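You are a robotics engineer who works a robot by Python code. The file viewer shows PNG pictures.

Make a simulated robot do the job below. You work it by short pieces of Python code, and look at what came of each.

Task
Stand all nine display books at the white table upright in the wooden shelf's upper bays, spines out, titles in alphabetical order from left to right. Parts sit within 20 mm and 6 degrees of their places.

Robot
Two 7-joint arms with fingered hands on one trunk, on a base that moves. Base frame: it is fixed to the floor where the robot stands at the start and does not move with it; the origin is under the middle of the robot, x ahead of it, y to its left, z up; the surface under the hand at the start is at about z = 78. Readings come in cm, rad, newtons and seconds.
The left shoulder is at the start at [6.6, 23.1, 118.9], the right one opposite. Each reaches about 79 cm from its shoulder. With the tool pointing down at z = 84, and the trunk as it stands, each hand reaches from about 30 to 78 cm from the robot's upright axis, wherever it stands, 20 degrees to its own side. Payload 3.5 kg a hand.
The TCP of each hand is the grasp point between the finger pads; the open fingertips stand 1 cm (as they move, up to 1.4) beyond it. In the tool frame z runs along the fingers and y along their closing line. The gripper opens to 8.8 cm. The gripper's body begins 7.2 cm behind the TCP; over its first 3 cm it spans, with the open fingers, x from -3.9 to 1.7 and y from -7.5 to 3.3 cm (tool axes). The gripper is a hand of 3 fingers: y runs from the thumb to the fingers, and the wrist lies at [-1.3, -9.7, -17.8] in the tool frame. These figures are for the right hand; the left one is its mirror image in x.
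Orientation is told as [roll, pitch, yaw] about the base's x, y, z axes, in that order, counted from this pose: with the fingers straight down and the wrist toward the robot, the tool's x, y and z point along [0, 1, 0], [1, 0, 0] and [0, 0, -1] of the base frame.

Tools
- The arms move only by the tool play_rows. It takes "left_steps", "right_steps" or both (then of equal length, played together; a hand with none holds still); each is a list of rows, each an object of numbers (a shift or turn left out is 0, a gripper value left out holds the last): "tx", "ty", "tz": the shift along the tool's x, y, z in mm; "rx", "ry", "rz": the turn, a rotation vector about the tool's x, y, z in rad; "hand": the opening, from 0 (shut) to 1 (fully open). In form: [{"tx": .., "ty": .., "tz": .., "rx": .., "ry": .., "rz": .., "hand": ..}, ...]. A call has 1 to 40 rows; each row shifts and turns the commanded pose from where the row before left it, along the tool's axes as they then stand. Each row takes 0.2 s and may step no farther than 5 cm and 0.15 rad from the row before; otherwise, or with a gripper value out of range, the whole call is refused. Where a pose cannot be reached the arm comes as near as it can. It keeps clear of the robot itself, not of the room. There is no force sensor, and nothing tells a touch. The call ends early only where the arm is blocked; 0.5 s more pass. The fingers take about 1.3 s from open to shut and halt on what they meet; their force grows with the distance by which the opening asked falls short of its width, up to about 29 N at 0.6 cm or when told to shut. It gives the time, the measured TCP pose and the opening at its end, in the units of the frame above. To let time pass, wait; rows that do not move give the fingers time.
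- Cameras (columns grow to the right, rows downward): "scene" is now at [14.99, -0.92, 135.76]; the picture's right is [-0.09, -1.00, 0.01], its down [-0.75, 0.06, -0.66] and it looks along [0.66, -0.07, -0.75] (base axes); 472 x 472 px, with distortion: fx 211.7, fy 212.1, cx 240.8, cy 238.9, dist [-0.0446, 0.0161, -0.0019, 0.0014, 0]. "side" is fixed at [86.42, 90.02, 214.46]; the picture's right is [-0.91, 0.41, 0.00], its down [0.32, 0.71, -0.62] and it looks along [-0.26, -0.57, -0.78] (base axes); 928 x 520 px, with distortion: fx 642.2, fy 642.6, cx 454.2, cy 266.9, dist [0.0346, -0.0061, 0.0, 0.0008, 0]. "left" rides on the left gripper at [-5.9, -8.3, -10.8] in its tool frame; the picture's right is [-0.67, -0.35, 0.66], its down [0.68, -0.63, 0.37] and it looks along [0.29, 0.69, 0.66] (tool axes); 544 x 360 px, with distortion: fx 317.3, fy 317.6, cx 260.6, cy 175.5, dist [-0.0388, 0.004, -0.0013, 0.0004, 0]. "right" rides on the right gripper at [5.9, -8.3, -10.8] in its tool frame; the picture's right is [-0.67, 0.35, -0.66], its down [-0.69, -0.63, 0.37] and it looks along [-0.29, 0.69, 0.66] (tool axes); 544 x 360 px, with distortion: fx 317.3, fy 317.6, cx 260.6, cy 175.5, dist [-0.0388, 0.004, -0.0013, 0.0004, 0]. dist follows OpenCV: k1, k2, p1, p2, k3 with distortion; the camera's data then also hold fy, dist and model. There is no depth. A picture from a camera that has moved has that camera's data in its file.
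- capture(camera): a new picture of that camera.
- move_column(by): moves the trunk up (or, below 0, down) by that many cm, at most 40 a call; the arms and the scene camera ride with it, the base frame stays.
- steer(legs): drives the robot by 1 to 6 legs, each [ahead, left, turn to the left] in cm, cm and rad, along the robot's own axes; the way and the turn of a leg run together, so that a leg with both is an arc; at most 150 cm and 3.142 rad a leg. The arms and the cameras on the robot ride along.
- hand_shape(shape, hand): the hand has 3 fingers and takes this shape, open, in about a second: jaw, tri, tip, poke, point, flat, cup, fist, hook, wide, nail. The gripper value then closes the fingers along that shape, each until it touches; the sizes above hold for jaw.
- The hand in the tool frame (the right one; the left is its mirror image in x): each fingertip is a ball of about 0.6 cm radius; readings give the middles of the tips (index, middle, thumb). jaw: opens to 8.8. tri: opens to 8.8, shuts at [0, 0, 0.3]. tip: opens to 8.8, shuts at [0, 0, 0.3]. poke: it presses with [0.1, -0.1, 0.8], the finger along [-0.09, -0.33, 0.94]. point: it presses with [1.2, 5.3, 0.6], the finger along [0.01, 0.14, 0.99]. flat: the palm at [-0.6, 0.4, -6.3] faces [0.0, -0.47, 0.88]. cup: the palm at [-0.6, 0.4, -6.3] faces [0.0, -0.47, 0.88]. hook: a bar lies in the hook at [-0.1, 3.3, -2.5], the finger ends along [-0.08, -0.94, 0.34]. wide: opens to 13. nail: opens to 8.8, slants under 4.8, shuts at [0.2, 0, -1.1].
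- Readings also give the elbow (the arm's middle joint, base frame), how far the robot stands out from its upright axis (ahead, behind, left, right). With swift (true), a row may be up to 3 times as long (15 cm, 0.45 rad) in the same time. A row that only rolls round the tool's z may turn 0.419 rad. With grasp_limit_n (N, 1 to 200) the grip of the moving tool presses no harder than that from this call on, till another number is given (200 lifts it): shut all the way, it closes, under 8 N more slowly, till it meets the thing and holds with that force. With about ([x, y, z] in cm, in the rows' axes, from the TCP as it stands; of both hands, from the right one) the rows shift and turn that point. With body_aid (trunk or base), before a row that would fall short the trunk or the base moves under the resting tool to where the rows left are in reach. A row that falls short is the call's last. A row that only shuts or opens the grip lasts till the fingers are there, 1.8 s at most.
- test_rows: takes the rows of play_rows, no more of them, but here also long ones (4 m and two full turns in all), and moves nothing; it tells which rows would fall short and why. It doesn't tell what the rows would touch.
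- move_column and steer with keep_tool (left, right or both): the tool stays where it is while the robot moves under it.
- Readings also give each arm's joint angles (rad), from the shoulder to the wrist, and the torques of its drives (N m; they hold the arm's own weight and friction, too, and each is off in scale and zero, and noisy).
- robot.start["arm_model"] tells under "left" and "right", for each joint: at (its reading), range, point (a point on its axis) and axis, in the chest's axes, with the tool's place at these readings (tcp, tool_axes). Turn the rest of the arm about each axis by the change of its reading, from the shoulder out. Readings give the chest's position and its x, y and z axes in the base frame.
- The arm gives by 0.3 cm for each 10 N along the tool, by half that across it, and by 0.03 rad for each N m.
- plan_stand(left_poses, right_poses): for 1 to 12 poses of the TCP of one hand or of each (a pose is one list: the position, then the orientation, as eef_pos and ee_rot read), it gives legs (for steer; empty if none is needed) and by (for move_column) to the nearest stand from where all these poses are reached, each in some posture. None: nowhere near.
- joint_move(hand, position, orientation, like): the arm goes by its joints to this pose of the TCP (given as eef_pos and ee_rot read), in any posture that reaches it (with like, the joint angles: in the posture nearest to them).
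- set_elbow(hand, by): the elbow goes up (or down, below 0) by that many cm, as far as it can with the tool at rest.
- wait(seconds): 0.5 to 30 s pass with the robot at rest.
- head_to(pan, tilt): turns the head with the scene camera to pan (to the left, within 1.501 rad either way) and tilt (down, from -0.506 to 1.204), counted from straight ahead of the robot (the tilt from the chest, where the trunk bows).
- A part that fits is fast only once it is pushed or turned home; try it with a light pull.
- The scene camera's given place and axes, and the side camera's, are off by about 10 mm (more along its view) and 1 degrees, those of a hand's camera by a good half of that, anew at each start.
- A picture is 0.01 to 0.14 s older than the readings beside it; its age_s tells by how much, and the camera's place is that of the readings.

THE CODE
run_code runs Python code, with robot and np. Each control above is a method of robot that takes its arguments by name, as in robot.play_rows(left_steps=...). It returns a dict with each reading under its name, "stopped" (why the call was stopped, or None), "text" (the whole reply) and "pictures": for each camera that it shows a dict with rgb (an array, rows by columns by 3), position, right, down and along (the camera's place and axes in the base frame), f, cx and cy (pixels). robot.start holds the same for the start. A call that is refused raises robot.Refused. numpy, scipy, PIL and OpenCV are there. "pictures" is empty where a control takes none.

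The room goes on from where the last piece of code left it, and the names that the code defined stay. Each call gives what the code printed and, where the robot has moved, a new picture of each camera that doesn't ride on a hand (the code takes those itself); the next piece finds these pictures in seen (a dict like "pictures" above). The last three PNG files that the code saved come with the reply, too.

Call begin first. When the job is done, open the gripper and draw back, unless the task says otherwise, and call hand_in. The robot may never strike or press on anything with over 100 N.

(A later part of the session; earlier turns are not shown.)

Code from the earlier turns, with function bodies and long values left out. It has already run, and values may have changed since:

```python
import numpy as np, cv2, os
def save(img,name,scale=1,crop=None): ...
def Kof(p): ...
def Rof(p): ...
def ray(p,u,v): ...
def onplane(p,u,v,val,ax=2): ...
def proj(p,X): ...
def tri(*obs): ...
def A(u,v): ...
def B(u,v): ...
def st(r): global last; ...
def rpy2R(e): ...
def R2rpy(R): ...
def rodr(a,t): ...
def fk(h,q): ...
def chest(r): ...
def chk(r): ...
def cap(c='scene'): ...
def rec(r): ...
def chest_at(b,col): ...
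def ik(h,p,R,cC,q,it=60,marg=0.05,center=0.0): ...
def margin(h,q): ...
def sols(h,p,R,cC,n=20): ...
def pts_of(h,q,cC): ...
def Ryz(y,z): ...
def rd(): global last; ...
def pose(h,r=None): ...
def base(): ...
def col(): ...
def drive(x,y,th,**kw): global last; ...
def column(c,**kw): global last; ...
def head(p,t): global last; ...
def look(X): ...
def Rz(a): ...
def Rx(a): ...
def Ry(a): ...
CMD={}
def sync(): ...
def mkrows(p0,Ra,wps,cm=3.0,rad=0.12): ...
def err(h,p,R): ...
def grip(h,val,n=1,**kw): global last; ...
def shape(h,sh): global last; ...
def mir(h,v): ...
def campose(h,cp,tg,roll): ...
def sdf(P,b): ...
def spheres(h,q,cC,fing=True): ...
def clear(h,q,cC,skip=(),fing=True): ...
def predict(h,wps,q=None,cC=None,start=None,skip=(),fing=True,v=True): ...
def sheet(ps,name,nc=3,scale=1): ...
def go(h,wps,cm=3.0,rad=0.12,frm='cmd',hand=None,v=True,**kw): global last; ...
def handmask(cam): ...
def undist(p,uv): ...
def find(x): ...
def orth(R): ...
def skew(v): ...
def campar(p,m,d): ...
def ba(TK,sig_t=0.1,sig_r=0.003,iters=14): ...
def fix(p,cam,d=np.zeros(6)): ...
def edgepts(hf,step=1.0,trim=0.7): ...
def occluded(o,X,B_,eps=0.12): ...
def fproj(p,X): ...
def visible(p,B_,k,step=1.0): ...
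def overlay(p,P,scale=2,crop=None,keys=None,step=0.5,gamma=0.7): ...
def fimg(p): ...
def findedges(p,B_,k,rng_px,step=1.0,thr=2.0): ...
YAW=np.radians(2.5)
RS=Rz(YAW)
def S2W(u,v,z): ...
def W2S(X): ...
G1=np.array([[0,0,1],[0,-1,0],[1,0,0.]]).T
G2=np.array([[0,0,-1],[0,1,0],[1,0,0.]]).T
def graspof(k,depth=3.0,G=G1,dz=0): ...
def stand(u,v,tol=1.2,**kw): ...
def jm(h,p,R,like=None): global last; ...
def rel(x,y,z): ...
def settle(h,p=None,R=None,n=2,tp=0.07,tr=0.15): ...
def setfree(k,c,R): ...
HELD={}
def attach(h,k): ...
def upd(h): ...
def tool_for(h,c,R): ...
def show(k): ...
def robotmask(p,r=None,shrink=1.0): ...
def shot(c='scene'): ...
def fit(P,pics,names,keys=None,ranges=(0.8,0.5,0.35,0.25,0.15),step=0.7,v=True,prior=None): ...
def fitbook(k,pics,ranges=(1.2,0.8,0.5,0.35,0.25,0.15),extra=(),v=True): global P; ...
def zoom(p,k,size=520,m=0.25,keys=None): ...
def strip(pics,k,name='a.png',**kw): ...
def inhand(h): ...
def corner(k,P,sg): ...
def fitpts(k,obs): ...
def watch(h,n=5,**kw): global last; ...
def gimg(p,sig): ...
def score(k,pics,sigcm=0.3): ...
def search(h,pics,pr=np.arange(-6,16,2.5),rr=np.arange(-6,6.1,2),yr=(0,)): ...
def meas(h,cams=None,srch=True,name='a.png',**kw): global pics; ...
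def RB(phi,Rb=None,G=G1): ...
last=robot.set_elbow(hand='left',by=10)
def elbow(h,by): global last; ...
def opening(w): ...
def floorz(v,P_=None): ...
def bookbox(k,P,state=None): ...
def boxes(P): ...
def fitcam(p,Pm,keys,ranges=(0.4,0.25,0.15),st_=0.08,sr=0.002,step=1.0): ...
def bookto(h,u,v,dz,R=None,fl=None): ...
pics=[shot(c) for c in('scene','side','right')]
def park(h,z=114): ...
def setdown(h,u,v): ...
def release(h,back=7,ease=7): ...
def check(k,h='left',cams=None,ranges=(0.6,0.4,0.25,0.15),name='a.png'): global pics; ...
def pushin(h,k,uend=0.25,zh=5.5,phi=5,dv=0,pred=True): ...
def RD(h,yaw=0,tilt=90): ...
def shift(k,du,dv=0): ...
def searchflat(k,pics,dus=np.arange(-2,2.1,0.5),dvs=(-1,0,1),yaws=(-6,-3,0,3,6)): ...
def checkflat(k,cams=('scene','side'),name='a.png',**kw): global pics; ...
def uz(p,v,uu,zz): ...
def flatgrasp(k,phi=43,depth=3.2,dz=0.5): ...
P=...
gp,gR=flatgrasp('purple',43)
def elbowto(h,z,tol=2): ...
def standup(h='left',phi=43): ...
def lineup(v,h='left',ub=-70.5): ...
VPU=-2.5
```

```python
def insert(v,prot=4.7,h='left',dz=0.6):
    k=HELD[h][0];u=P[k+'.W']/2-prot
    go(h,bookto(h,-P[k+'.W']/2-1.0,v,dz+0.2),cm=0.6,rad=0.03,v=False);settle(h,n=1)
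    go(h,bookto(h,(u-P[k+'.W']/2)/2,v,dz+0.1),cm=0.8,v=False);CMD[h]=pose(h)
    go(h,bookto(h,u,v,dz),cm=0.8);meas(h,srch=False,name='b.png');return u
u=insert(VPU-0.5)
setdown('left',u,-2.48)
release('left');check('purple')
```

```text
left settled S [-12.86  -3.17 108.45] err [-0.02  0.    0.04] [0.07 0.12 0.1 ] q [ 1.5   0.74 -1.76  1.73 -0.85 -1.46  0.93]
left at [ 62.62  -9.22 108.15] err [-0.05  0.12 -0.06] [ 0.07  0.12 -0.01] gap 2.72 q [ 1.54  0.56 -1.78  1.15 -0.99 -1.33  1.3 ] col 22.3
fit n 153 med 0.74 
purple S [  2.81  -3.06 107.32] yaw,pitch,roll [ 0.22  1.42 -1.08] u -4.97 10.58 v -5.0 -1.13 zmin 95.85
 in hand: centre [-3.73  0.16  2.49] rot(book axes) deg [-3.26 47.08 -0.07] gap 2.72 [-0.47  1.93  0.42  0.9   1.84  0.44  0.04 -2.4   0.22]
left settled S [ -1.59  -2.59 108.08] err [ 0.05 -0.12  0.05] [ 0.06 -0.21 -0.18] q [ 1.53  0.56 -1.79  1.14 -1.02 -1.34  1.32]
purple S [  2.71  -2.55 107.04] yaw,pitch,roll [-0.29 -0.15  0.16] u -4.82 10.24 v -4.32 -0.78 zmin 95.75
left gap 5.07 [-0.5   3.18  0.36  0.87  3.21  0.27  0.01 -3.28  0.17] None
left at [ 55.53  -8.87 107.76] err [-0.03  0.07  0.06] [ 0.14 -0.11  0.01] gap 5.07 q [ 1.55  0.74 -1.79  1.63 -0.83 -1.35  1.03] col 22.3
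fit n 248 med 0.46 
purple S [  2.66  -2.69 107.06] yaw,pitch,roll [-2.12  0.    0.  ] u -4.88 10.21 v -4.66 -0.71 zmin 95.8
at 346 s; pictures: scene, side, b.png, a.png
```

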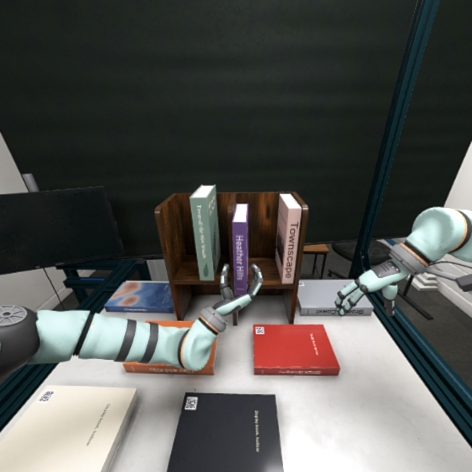

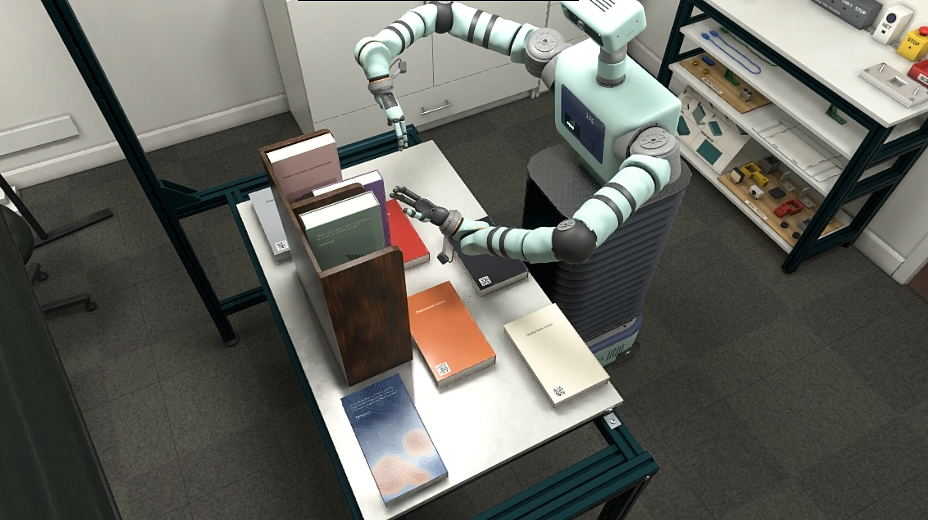

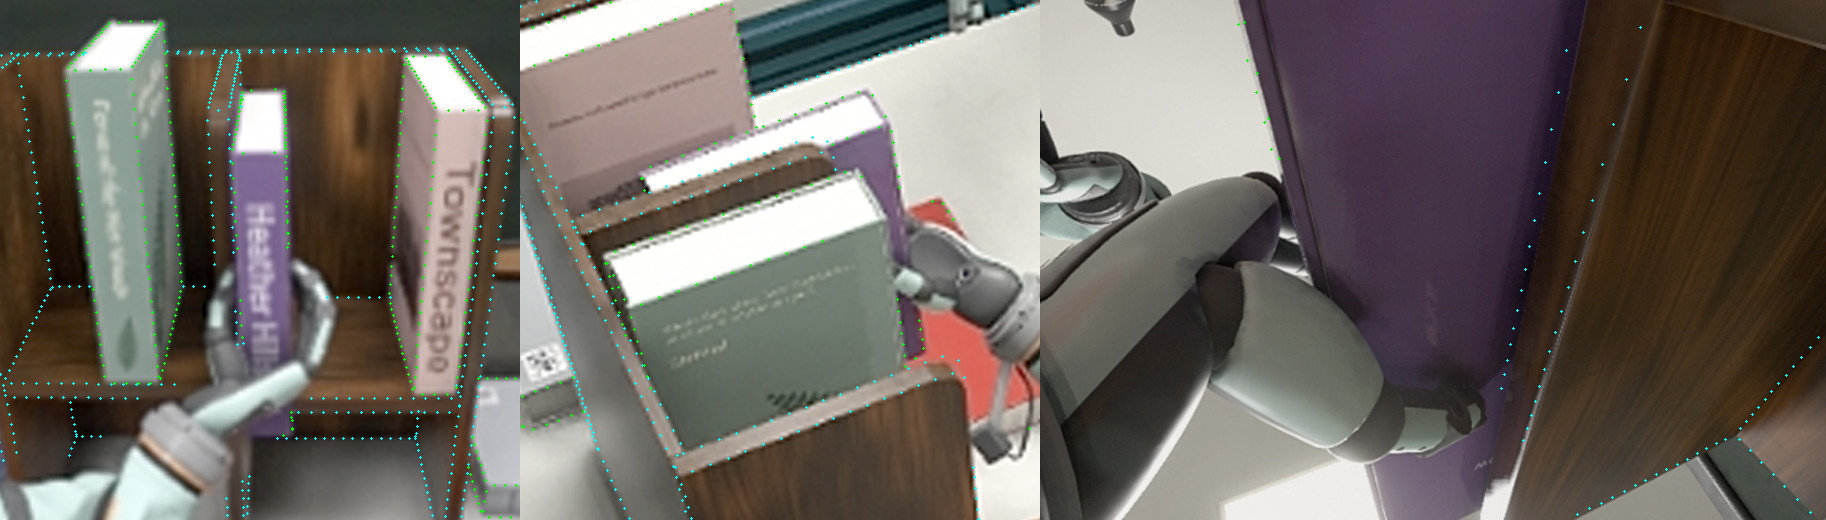

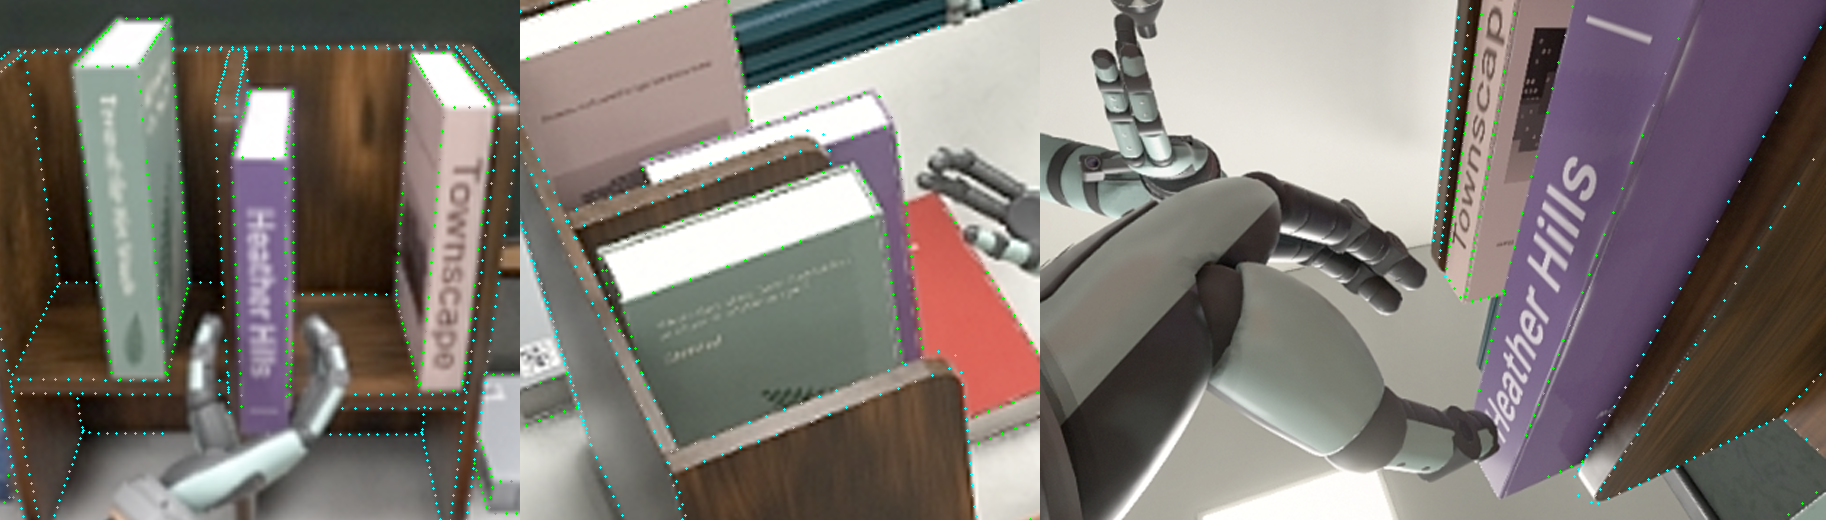

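```python
def pushin(h,k,uend=0.3,zh=5.5,phi=5,dv=0,vend=None,pred=False,yaw=0):
    c,R,hf=bookbox(k,P);sp=W2S(c-R[:,0]*hf[0]);z=floorz(sp[1])+zh;Rt=Rz(np.radians(yaw))@RB(phi,G=G1 if h=='left' else G2)
    uend=min(uend,15.67-0.15-2*hf[0]);vc=W2S(c)[1] if vend is None else vend
    w0=(S2W(sp[0]-3.4,sp[1]+dv,z),Rt);w1=(S2W(uend-1.2,vc+dv,z),Rt)
    if pred:predict(h,[w0,w1],fing=False)
    go(h,w0,cm=1.5,hand=opening(0.7),v=False);grip(h,opening(0.7),2);settle(h,n=1)
    go(h,(S2W(sp[0]-1.5,sp[1]+dv,z),Rt),cm=0.8,v=False)
    go(h,w1,cm=0.5)
    go(h,(S2W(-9,vc,z+2),Rt),cm=1.5,v=False)
    c=S2W(uend+hf[0],vc,0);P[k+'.x']=c[0];P[k+'.y']=c[1];P[k+'.yaw']=YAW
pushin('left','purple',dv=-0.2,vend=-2.45,pred=True);check('purple')
```

```text
-> [ 55.99  -9.07 101.3 ] e 0.0 marg 0.73 q6 1.03 (9.5, 'cam', 'books') [ 1.61  0.8  -1.78  1.79 -0.43 -1.03  1.01]
  -> [ 63.31  -8.79 101.3 ] e 0.01 marg 0.78 q6 0.81 (6.4, 'palm', 'shelf') [ 1.62  0.69 -1.78  1.44 -0.62 -0.81  1.18]
left gap 0.66 [-0.47  0.88  0.33  0.91  1.04  0.46 -0.03 -1.02  0.26] None
left settled S [ -8.06  -2.58 101.4 ] err [0.16 0.04 0.1 ] [ 0.06 -0.11  0.07] q [ 1.61  0.81 -1.79  1.79 -0.41 -1.03  1.01]
left at [ 63.51  -8.62 101.44] err [0.2  0.17 0.14] [ 0.06 -0.11  0.07] gap 0.56 q [ 1.62  0.71 -1.77  1.46 -0.61 -0.81  1.16] col 22.3
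fit n 206 med 0.67 
purple S [  7.96  -2.66 107.06] yaw,pitch,roll [-0.52  0.    0.  ] u 0.46 15.46 v -4.43 -0.9 zmin 95.8
at 355 s; pictures: scene, side, a.png
```

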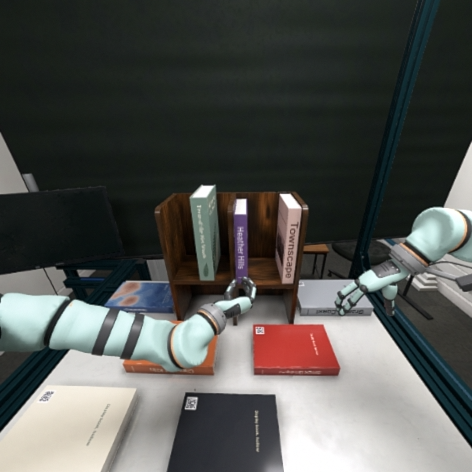

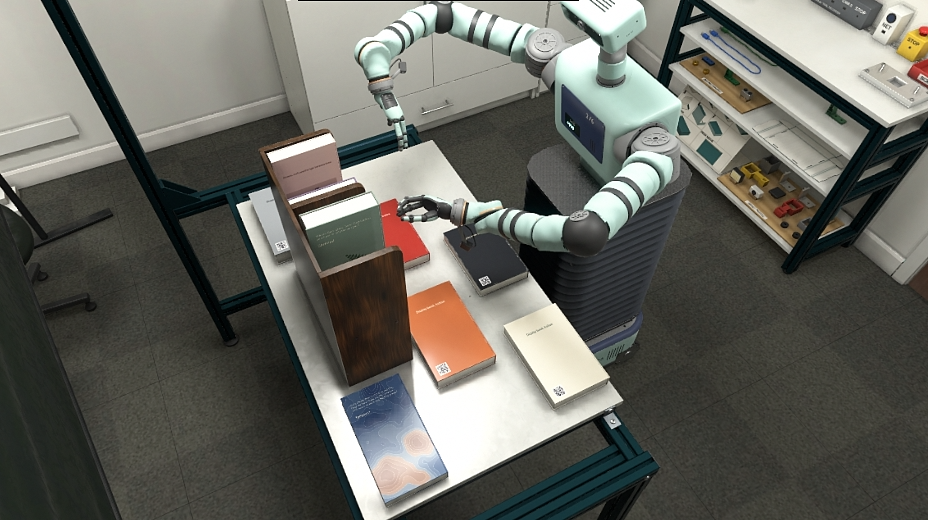

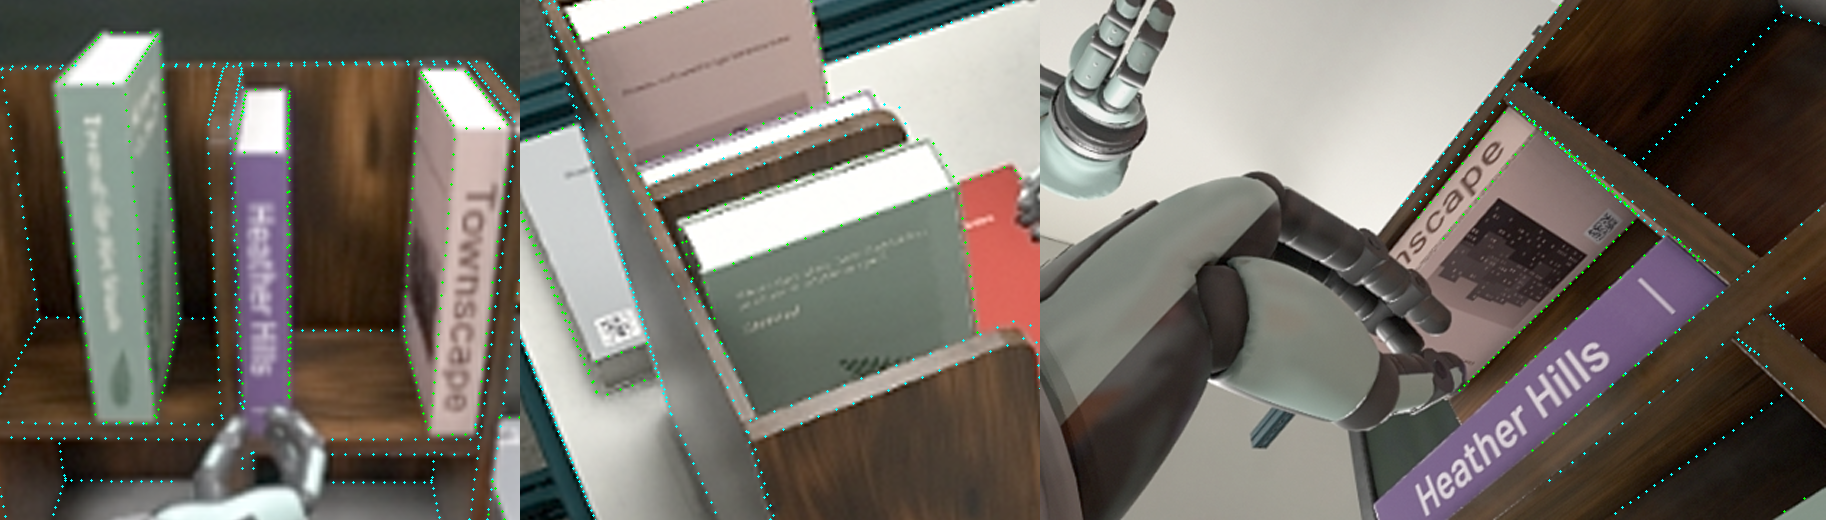

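```python
EDGE=-39.17
def parkleft():
    go('left',[(rel(55,10,110),RB(15)),(rel(53,23,112),Rz(0.05)@RB(20))],cm=3.5,v=False);elbowto('left',119,3);print('left parked',np.array(last['left_joint angles']))
def pull(k,uc,h='right',vend=None,zclear=3.0,back=2.3,lift=True):
    c,R_,hf=bookbox(k,P);S=W2S(c);yawb=np.degrees(P[k+'.yaw']-YAW);sg=1 if h=='right' else -1;zt=P['tz']+2*hf[1];zp=P['tz']+1.75
    R=RD(h,-2.5*sg+yawb);R1=RD(h,-2.5*sg);ue=S[0]+hf[0];v1=S[1] if vend is None else vend
    go(h,[(S2W(ue+back,S[1],zt+zclear+4),R),(S2W(ue+back,S[1],zt+zclear),R)],cm=3,hand=1.0,v=False);settle(h,n=1)
    go(h,(S2W(ue+back,S[1],zp),R),cm=0.8,v=False)
    go(h,(S2W(ue+0.5,S[1],zp),R),cm=0.5,v=False)
    go(h,(S2W(uc+hf[0]+1.08,v1,zp),R1),cm=0.6,rad=0.03)
    c=S2W(uc,v1,0);P[k+'.x']=c[0];P[k+'.y']=c[1];P[k+'.yaw']=YAW
    if lift:
        p=CMD[h][0];go(h,[(p+RS@[1.2,0,0],R1),(p+RS@[1.2,0,12],R1)],cm=2,v=False)
def parkright(): go('right',(rel(51,-25,104),RD('right')),cm=3.5,v=False);print('right parked',np.array(last['right_joint angles']))
parkleft();stand(-78,3)
look(S2W(-30,0,80));checkflat('black',name=None,dus=(0,),dvs=(0,),yaws=(0,))
pull('black',EDGE-5.05+P['black.W']/2);parkright()
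checkflat('black',dus=(-0.5,0,0.5),dvs=(0,),yaws=(-2,0,2))
```

```text
elbow [9.48, 38.37, 119.92] [ 1.29  1.63 -1.49  2.3  -0.96 -0.92  1.13] None
left parked [ 1.29  1.63 -1.49  2.3  -0.96 -0.92  1.13]
stand [-77.55   2.92] 0.047
fit n 291 med 0.54 
black S [-30.64   0.02  79.48] yaw,pitch,roll [-0.18  0.   90.  ] u -37.9 -23.39 v -10.98 11.01 zmin 77.97
right settled S [-21.09  -0.2   84.03] err [ 0.04 -0.21  0.03] [0.   0.06 0.25] q [ 1.35  0.61 -1.25  1.16 -1.55  1.1   1.92]
right at [35.77 -7.88 79.71] err [ 0.34 -0.54 -0.01] [ 0.   -0.06  0.01] gap 8.55 q [ 1.22  0.73 -1.31  1.51 -1.7   0.91  2.21] col 22.2
right parked [ 1.46  1.32 -1.11  1.51 -1.37  1.59  1.58]
fit n 273 med 0.59 
black S [-36.78  -0.06  79.48] yaw,pitch,roll [ 0.04  0.   90.  ] u -44.02 -29.55 v -11.04 10.92 zmin 77.97
at 375 s; pictures: scene, side, a.png
```

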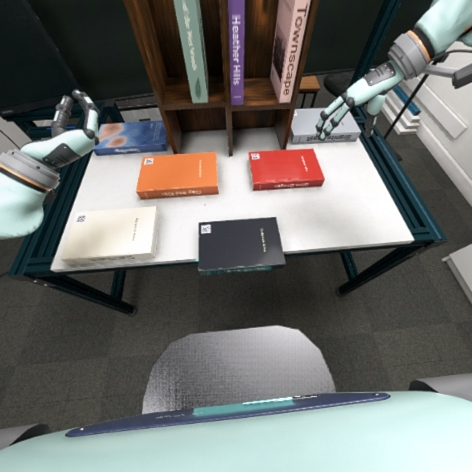

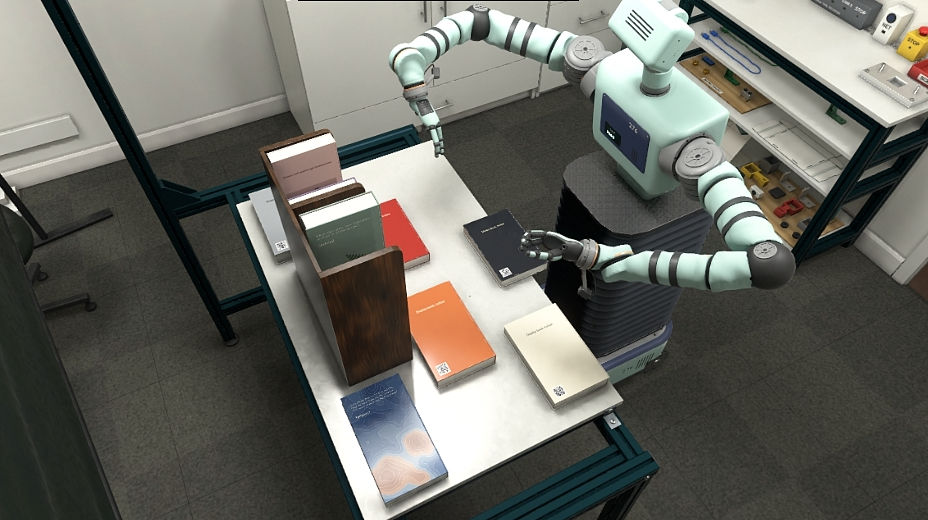

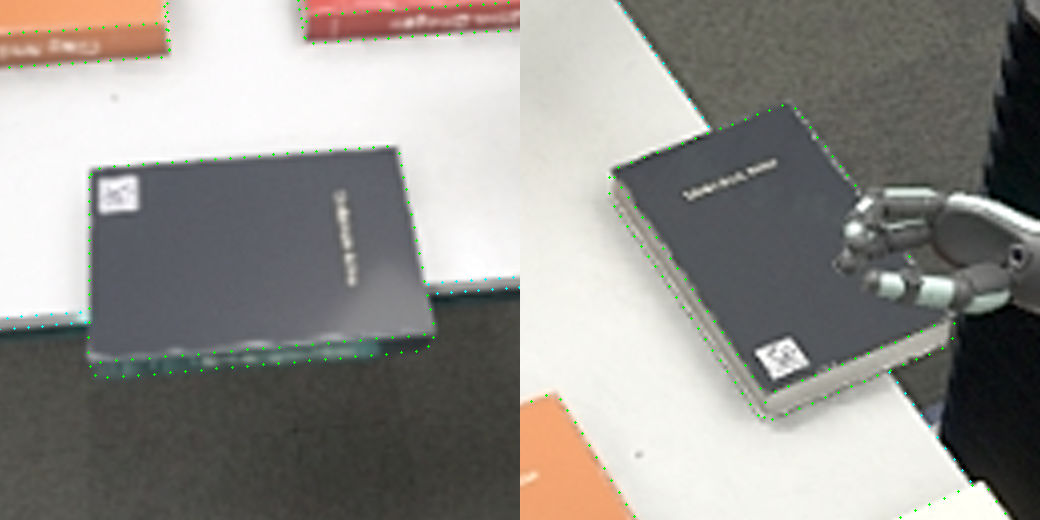

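```python
def pick(k,phi=44,ub=-90):
    c,R_,hf=bookbox(k,P);S=W2S(c);stand(ub,S[1]);
    sp=W2S(c-R_[:,0]*hf[0])[0];depth=min(3.2,EDGE-1.75-sp);print('depth',depth)
    gp,gR=flatgrasp(k,phi,depth);pre=gp+RS@[-6.5,0,0]
    go('left',[(pre+RS@[2,10,17],RB(phi,RS@Rx(np.radians(45)))),(pre+[0,0,6],gR),(pre,gR)],cm=3,hand=opening(2*hf[1]+2.8),v=False);settle('left',n=1)
    look(gp);check(k,ranges=(0.4,0.25,0.15),name='b.png')
    c,R_,hf=bookbox(k,P);sp=W2S(c-R_[:,0]*hf[0])[0];depth=min(3.2,EDGE-1.75-sp);assert depth>2.7
    gp,gR=flatgrasp(k,phi,depth);gp[2]-=0.15;CMD['left']=pose('left')
    go('left',(gp,gR),cm=1.0,v=False);settle('left',n=1)
    grip('left',0.0,grasp_limit_n=10);watch('left',2);attach('left',k)
    go('left',(gp+[0,0,2.0],gR),cm=0.4);watch('left',1)
    meas('left',pr=(0,),rr=np.arange(-4,3,2),yr=np.arange(-10,1,2))
pick('black',45)
```

```text
stand [-90.13  -0.1 ] 0.045
depth 3.087237712319123
left settled S [-47.43  -0.7   79.51] err [ 0.   -0.14  0.03] [ 0.44 -0.09 -0.03] q [ 1.47  0.59 -2.12  2.03  0.03 -1.12 -0.82]
fit n 353 med 0.53 
black S [-36.83  -0.03  79.48] yaw,pitch,roll [-0.17  0.   90.  ] u -44.08 -29.57 v -11.02 10.97 zmin 77.97
left settled S [-40.97  -0.5   79.45] err [-0.05  0.01  0.12] [-0.04 -0.02  0.14] q [ 1.52  0.6  -2.1   1.84 -0.06 -0.86 -0.82]
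left gap 3.05 [-0.54  1.99  0.3   0.91  1.98  0.26  0.03 -2.55  0.32] None
387.3 2.76 [-0.53  1.9   0.25  0.96  1.88  0.25  0.05 -2.16  0.31] [-0.38 -0.16 -0.04]
387.7 2.59 [-0.53  1.9   0.25  0.94  1.77  0.26  0.05 -2.16  0.31] [-0.38 -0.21 -0.07]
left at [23.49 -8.24 81.4 ] err [0.26 0.16 0.07] [-0.14  0.17  0.25] gap 2.5 q [ 1.57  0.63 -2.1   1.89 -0.02 -0.85 -0.83] col 22.2
389.3 2.5 [-0.53  1.9   0.25  1.02  1.76  0.31 -0.1  -2.19  0.22] [-0.59 -0.46 -0.11]
fit n 273 med 0.58 
black S [-36.66   0.17  81.26] yaw,pitch,roll [ 0.23  4.1  88.23] u -44.04 -29.27 v -10.88 11.22 zmin 78.9
 in hand: centre [-3.2   0.1   2.45] rot(book axes) deg [-3.03 45.26 -3.08] gap 2.5 [-0.53  1.9   0.25  1.02  1.76  0.31 -0.1  -2.19  0.22]
at 389 s; pictures: scene, side, b.png, a.png
```

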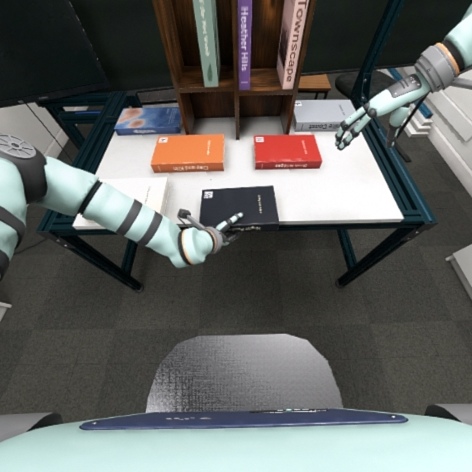

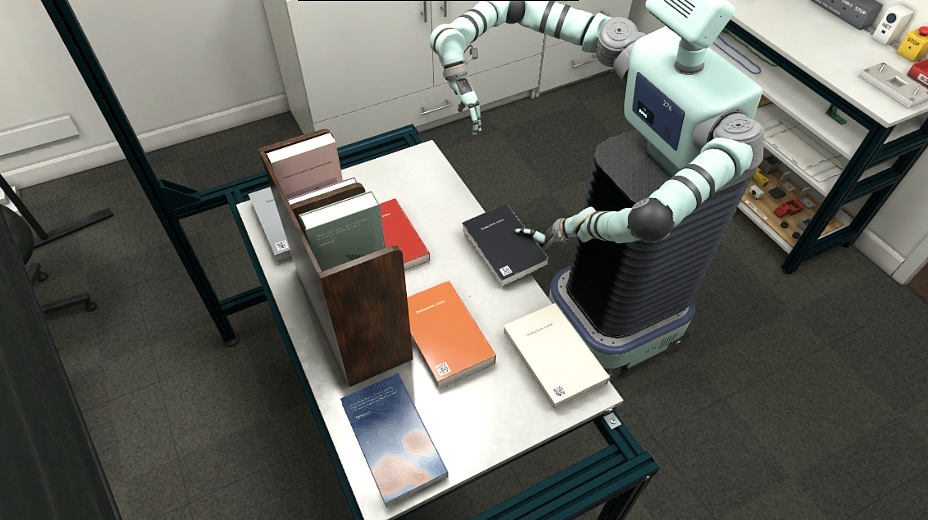

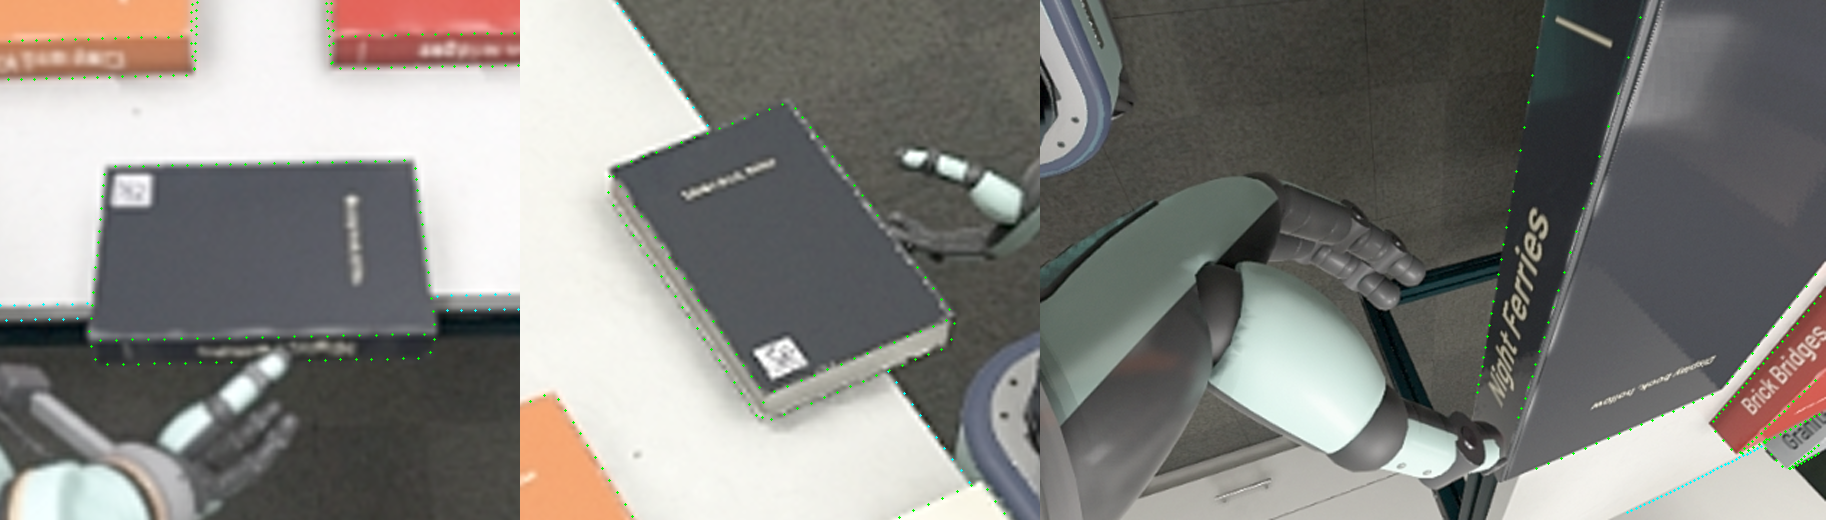

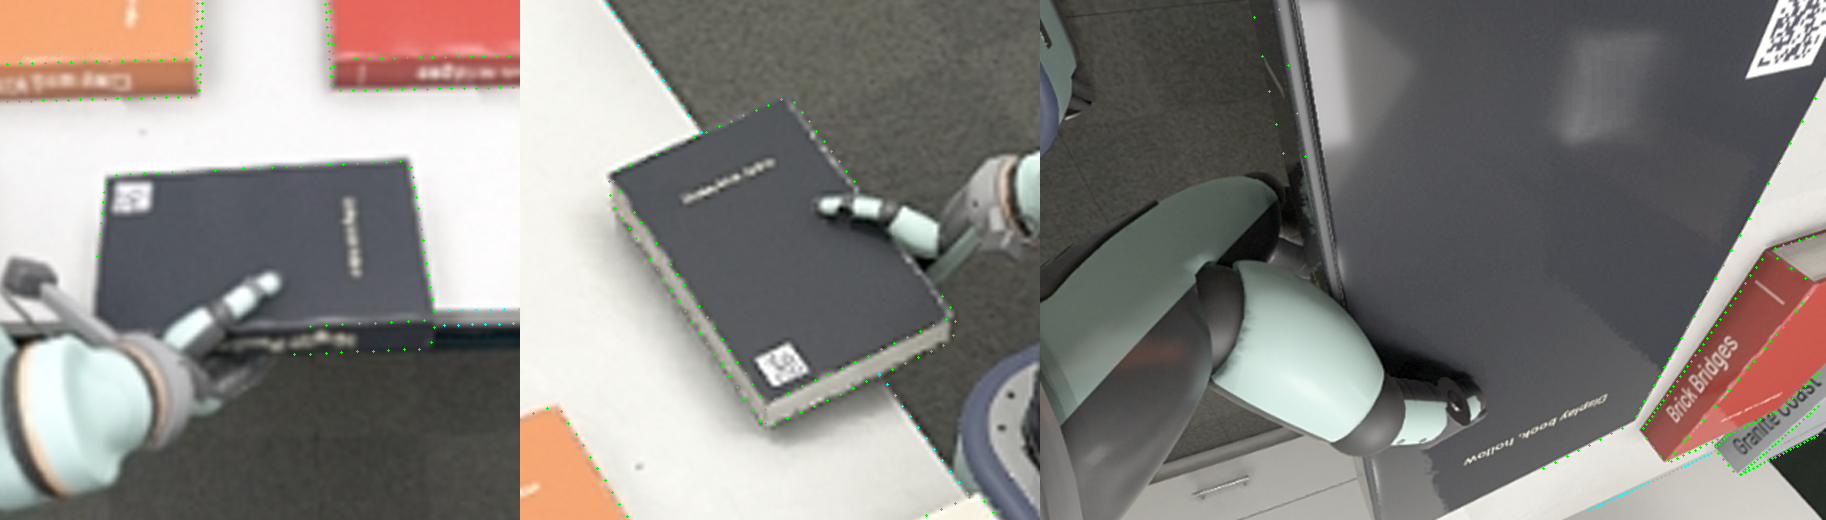

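```python
standup(phi=45);look(pose('left')[0])
meas('left',pr=np.arange(0,11,2),rr=(-2,0,2),yr=(0,2,4),name='b.png')
lineup(-9.5)
```

```text
left at [27.29 -8.   99.23] err [0.06 0.23 0.23] [-0.07 -0.28  0.08] gap 2.5 q [ 1.23  0.92 -1.47  1.97 -0.82 -0.56 -0.25] col 22.2
elbow [6.14, 29.61, 114.12] [ 1.51  0.89 -1.83  1.96 -0.82 -0.83  0.09] None
left at [ 32.27  -7.85 110.3 ] err [0.05 0.16 0.3 ] [-0.11  0.01 -0.22] gap 2.5 q [ 1.29  0.72 -1.42  1.71 -1.09 -1.14  0.78] col 22.2
elbow [8.67, 24.19, 113.25] [ 1.55  0.71 -1.76  1.71 -0.81 -1.45  0.96] None
fit n 273 med 0.63 
black S [-27.7   -0.44 109.19] yaw,pitch,roll [-1.15  4.34 -1.99] u -35.76 -19.63 v -2.46 1.58 zmin 97.65
 in hand: centre [-3.55  0.05  2.31] rot(book axes) deg [-2.08 49.34 -0.08] gap 2.5 [-0.58  1.74  0.47  0.95  1.86  0.3   0.05 -2.25  0.32]
stand [-69.93 -10.77] 0.043
black S [-12.4   -9.49 108.9 ] yaw,pitch,roll [-0.16 -0.04 -0.03] u -19.64 -5.17 v -11.03 -7.95 zmin 97.92
left settled S [-13.14  -9.64 108.5 ] err [ 0.08 -0.11  0.17] [0.02 0.13 0.42] q [ 1.5   0.74 -1.78  1.73 -0.88 -1.51  0.93]
fit n 210 med 0.69 
black S [ -8.93  -9.45 107.84] yaw,pitch,roll [0.51 0.06 0.08] u -16.18 -1.68 v -11.05 -7.86 zmin 96.86
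 in hand: centre [-3.63 -0.05  2.26] rot(book axes) deg [-1.97 49.27  0.04] gap 2.49 [-0.58  1.74  0.47  0.88  1.67  0.33 -0.1  -2.24  0.3 ]
at 409 s; pictures: scene, side, b.png, a.png
```

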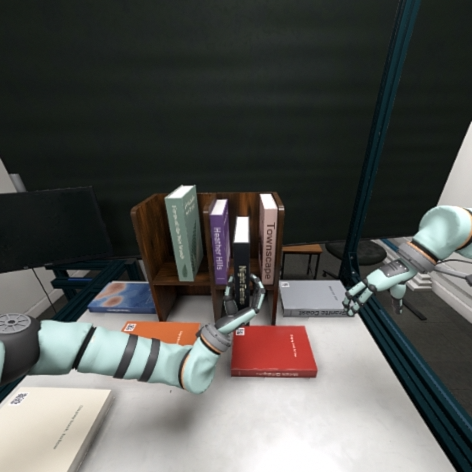

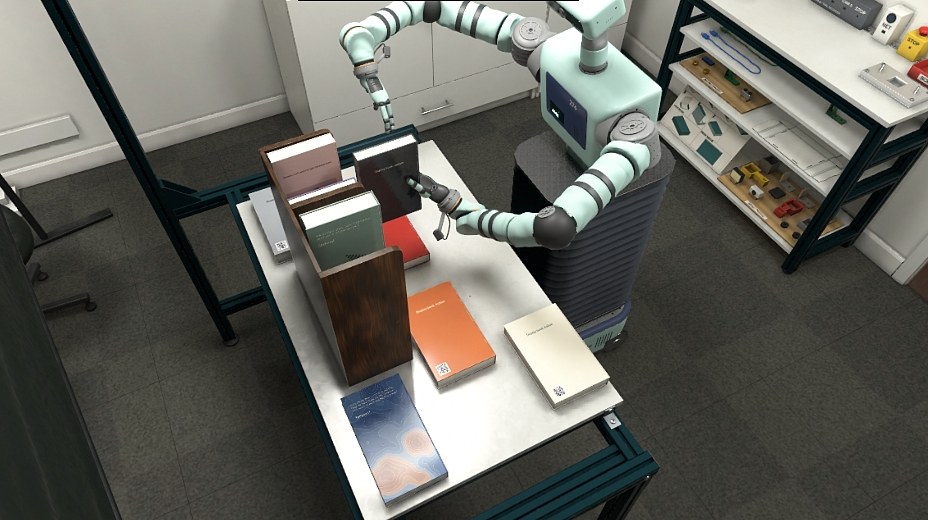

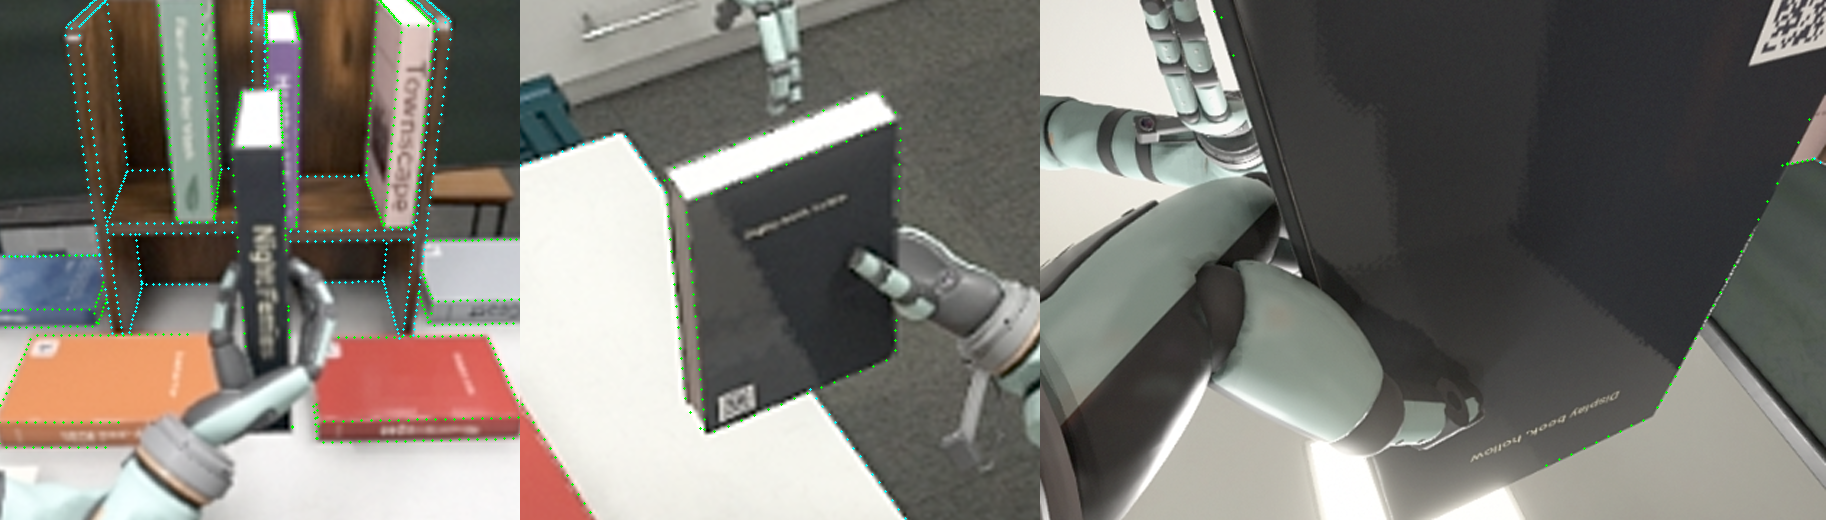

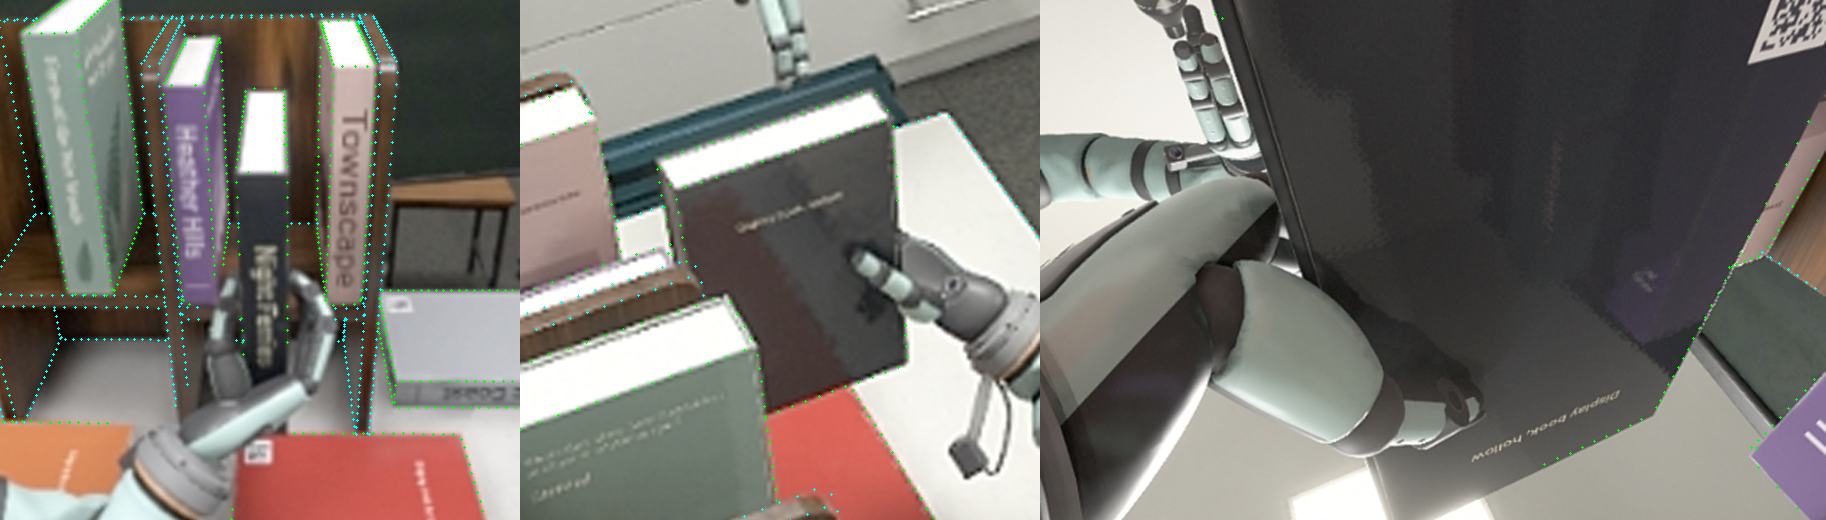

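```python
u=insert(-9.5,prot=4.5)
Rr=RS@Rz(np.radians(-1.0))
go('left',bookto('left',u,-12.6,0.5,Rr),cm=0.7,rad=0.03);settle('left',n=1)
go('left',bookto('left',u,-13.85,0.5,Rr),cm=0.2);print(last['left_fingertips'])
go('left',bookto('left',u,-9.5,0.6),cm=0.6)
meas('left',pr=(-2,0,2),rr=(-2,0,2),yr=(-2,0,2));fitbook('pink',pics,ranges=(0.4,0.25,0.15));fitbook('purple',pics,ranges=(0.25,0.15))
```

```text
left settled S [-12.48  -9.71 108.31] err [-0.03 -0.08  0.09] [ 0.06  0.35 -0.11] q [ 1.5   0.73 -1.78  1.69 -0.9  -1.5   0.96]
left at [ 63.15 -15.8  108.09] err [ 0.14 -0.01  0.07] [ 0.15 -0.17 -0.24] gap 2.64 q [ 1.52  0.53 -1.79  1.09 -1.03 -1.39  1.34] col 22.1
fit n 175 med 0.81 
black S [  2.8   -9.63 107.33] yaw,pitch,roll [-0.6  -0.49 -0.45] u -4.53 10.14 v -11.3 -7.95 zmin 96.28
 in hand: centre [-3.66  0.05  2.13] rot(book axes) deg [-2.68 48.94 -0.04] gap 2.64 [-0.48  1.75  0.3   0.88  1.67  0.33 -0.08 -2.3   0.21]
left at [ 63.38 -18.88 107.93] err [ 0.17 -0.13 -0.14] [ 0.18 -0.19  0.06] gap 2.64 q [ 1.53  0.45 -1.78  1.03 -1.03 -1.35  1.32] col 22.1
left settled S [ -1.31 -12.58 108.27] err [0.12 0.02 0.2 ] [-0.34 -0.04 -0.39] q [ 1.53  0.46 -1.78  1.04 -1.03 -1.35  1.33]
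left at [ 63.04 -19.9  108.33] err [-0.22  0.1   0.26] [-0.46  0.01 -0.39] gap 2.63 q [ 1.54  0.43 -1.77  1.03 -1.02 -1.34  1.31] col 22.1
[[-0.46, 1.74, 0.28], [0.88, 1.67, 0.33], [-0.06, -2.23, 0.2]]
left at [ 62.93 -15.71 108.38] err [-0.15  0.01  0.21] [-0.23 -0.04 -0.47] gap 2.63 q [ 1.54  0.55 -1.8   1.13 -1.01 -1.38  1.32] col 22.1
fit n 150 med 0.71 
black S [  2.64  -9.16 107.6 ] yaw,pitch,roll [0.84 0.79 0.54] u -4.76 10.04 v -10.88 -7.44 zmin 96.51
 in hand: centre [-3.71 -0.31  2.17] rot(book axes) deg [-1.4  49.79  0.85] gap 2.63 [-0.46  1.74  0.28  0.88  1.67  0.33 -0.06 -2.23  0.2 ]
fit n 214 med 0.32 
pink S [  7.96 -16.75 107.8 ] yaw,pitch,roll [0.85 0.   0.  ] u 0.56 15.36 v -18.58 -14.92 zmin 95.8
fit n 170 med 0.26 
purple S [  8.01  -2.57 107.06] yaw,pitch,roll [-0.02  0.    0.  ] u 0.52 15.5 v -4.27 -0.87 zmin 95.8
at 419 s; pictures: scene, side, b.png, a.png
```

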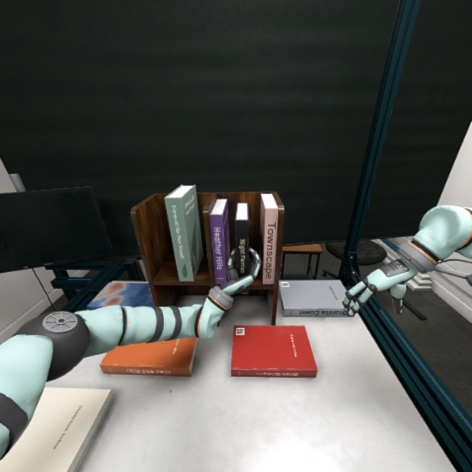

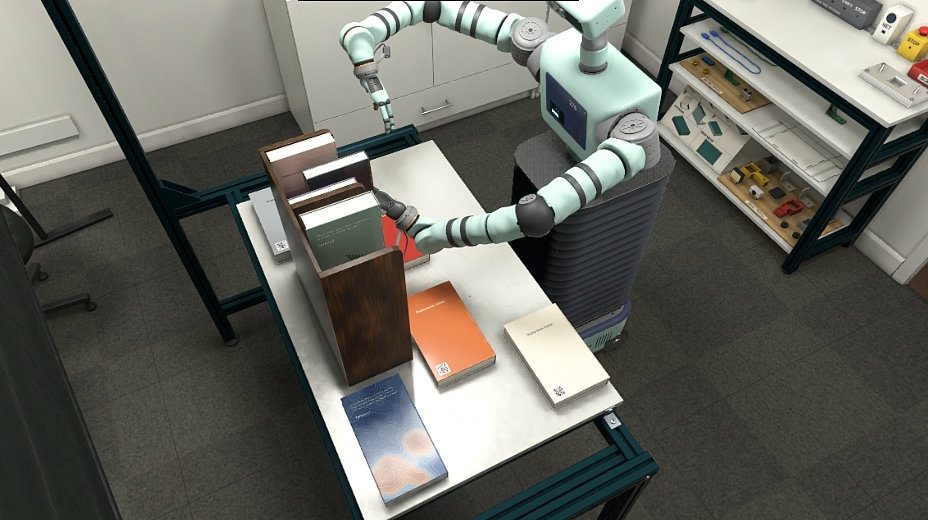

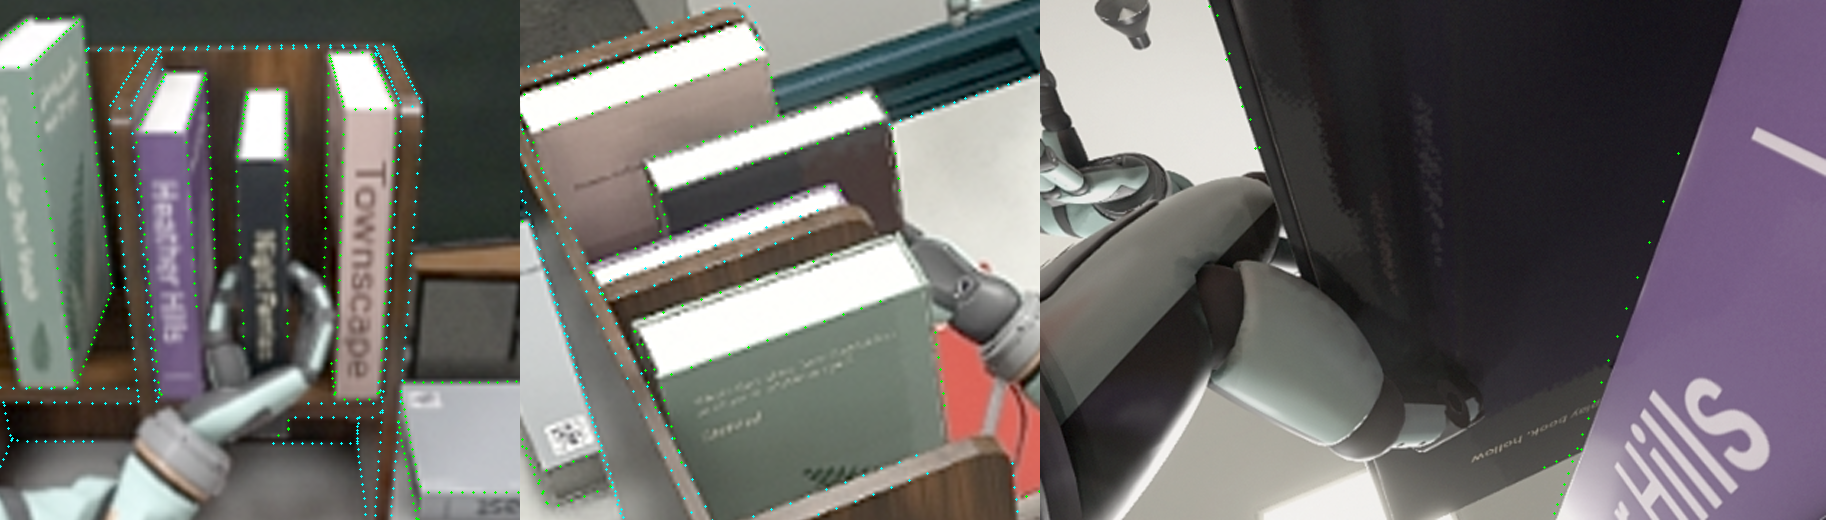

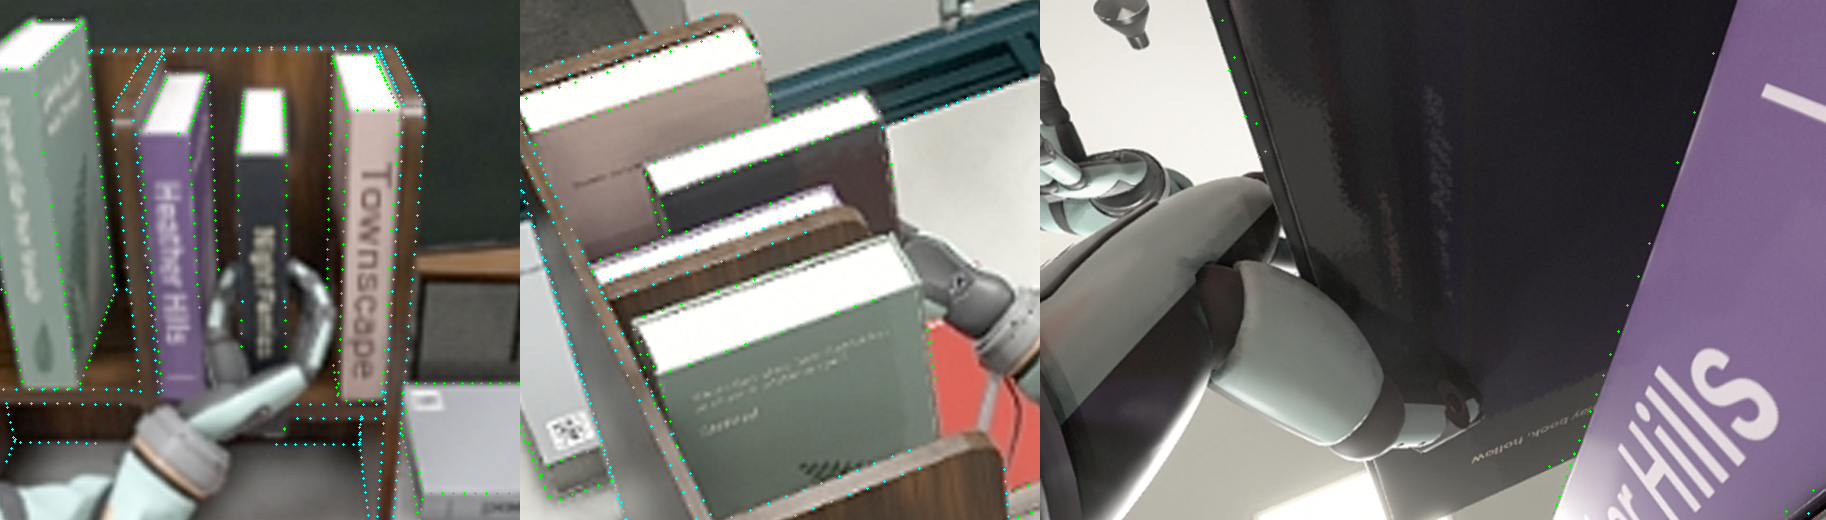

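```python
def setdown(h,u,v,press=0.0,yaw=0.0):
    CMD[h]=pose(h);k=HELD[h][0];Rr=RS@Rz(np.radians(yaw))
    go(h,[bookto(h,u,v-np.sign(press)*0.3,0.35,Rr)],cm=0.5,rad=0.03,v=False);settle(h,n=1)
    if press:go(h,[bookto(h,u,v+press,0.3,Rr)],cm=0.2,v=False)
    go(h,[bookto(h,u,v+press/2,-0.1,Rr)],cm=0.2,v=False);upd(h);show(k)
setdown('left',u,-5.62,0.25,0.7)
release('left');check('black',ranges=(0.5,0.3,0.2,0.15));fitbook('purple',pics,ranges=(0.25,0.15))
```

```text
left settled S [ -1.55  -6.44 107.86] err [-0.04 -0.16  0.01] [-0.32 -0.09  0.17] q [ 1.5   0.6  -1.79  1.14 -1.06 -1.43  1.38]
black S [  2.86  -5.74 106.68] yaw,pitch,roll [ 0.92 -0.24 -0.21] u -4.43 10.16 v -7.41 -4.07 zmin 95.67
left gap 4.67 [-0.5   2.98  0.45  0.88  2.88  0.4   0.01 -3.07  0.34] None
left at [ 55.98 -12.76 107.27] err [ 0.13 -0.43 -0.13] [-0.59 -0.29  0.31] gap 4.67 q [ 1.52  0.79 -1.82  1.61 -0.89 -1.44  1.13] col 22.1
fit n 253 med 0.76 
black S [  2.89  -6.08 106.77] yaw,pitch,roll [-2.65  0.    0.  ] u -4.39 10.18 v -7.92 -4.23 zmin 95.8
fit n 142 med 0.53 
purple S [  8.14  -2.61 107.06] yaw,pitch,roll [-0.91  0.    0.  ] u 0.63 15.66 v -4.42 -0.79 zmin 95.8
at 428 s; pictures: scene, side, a.png
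```

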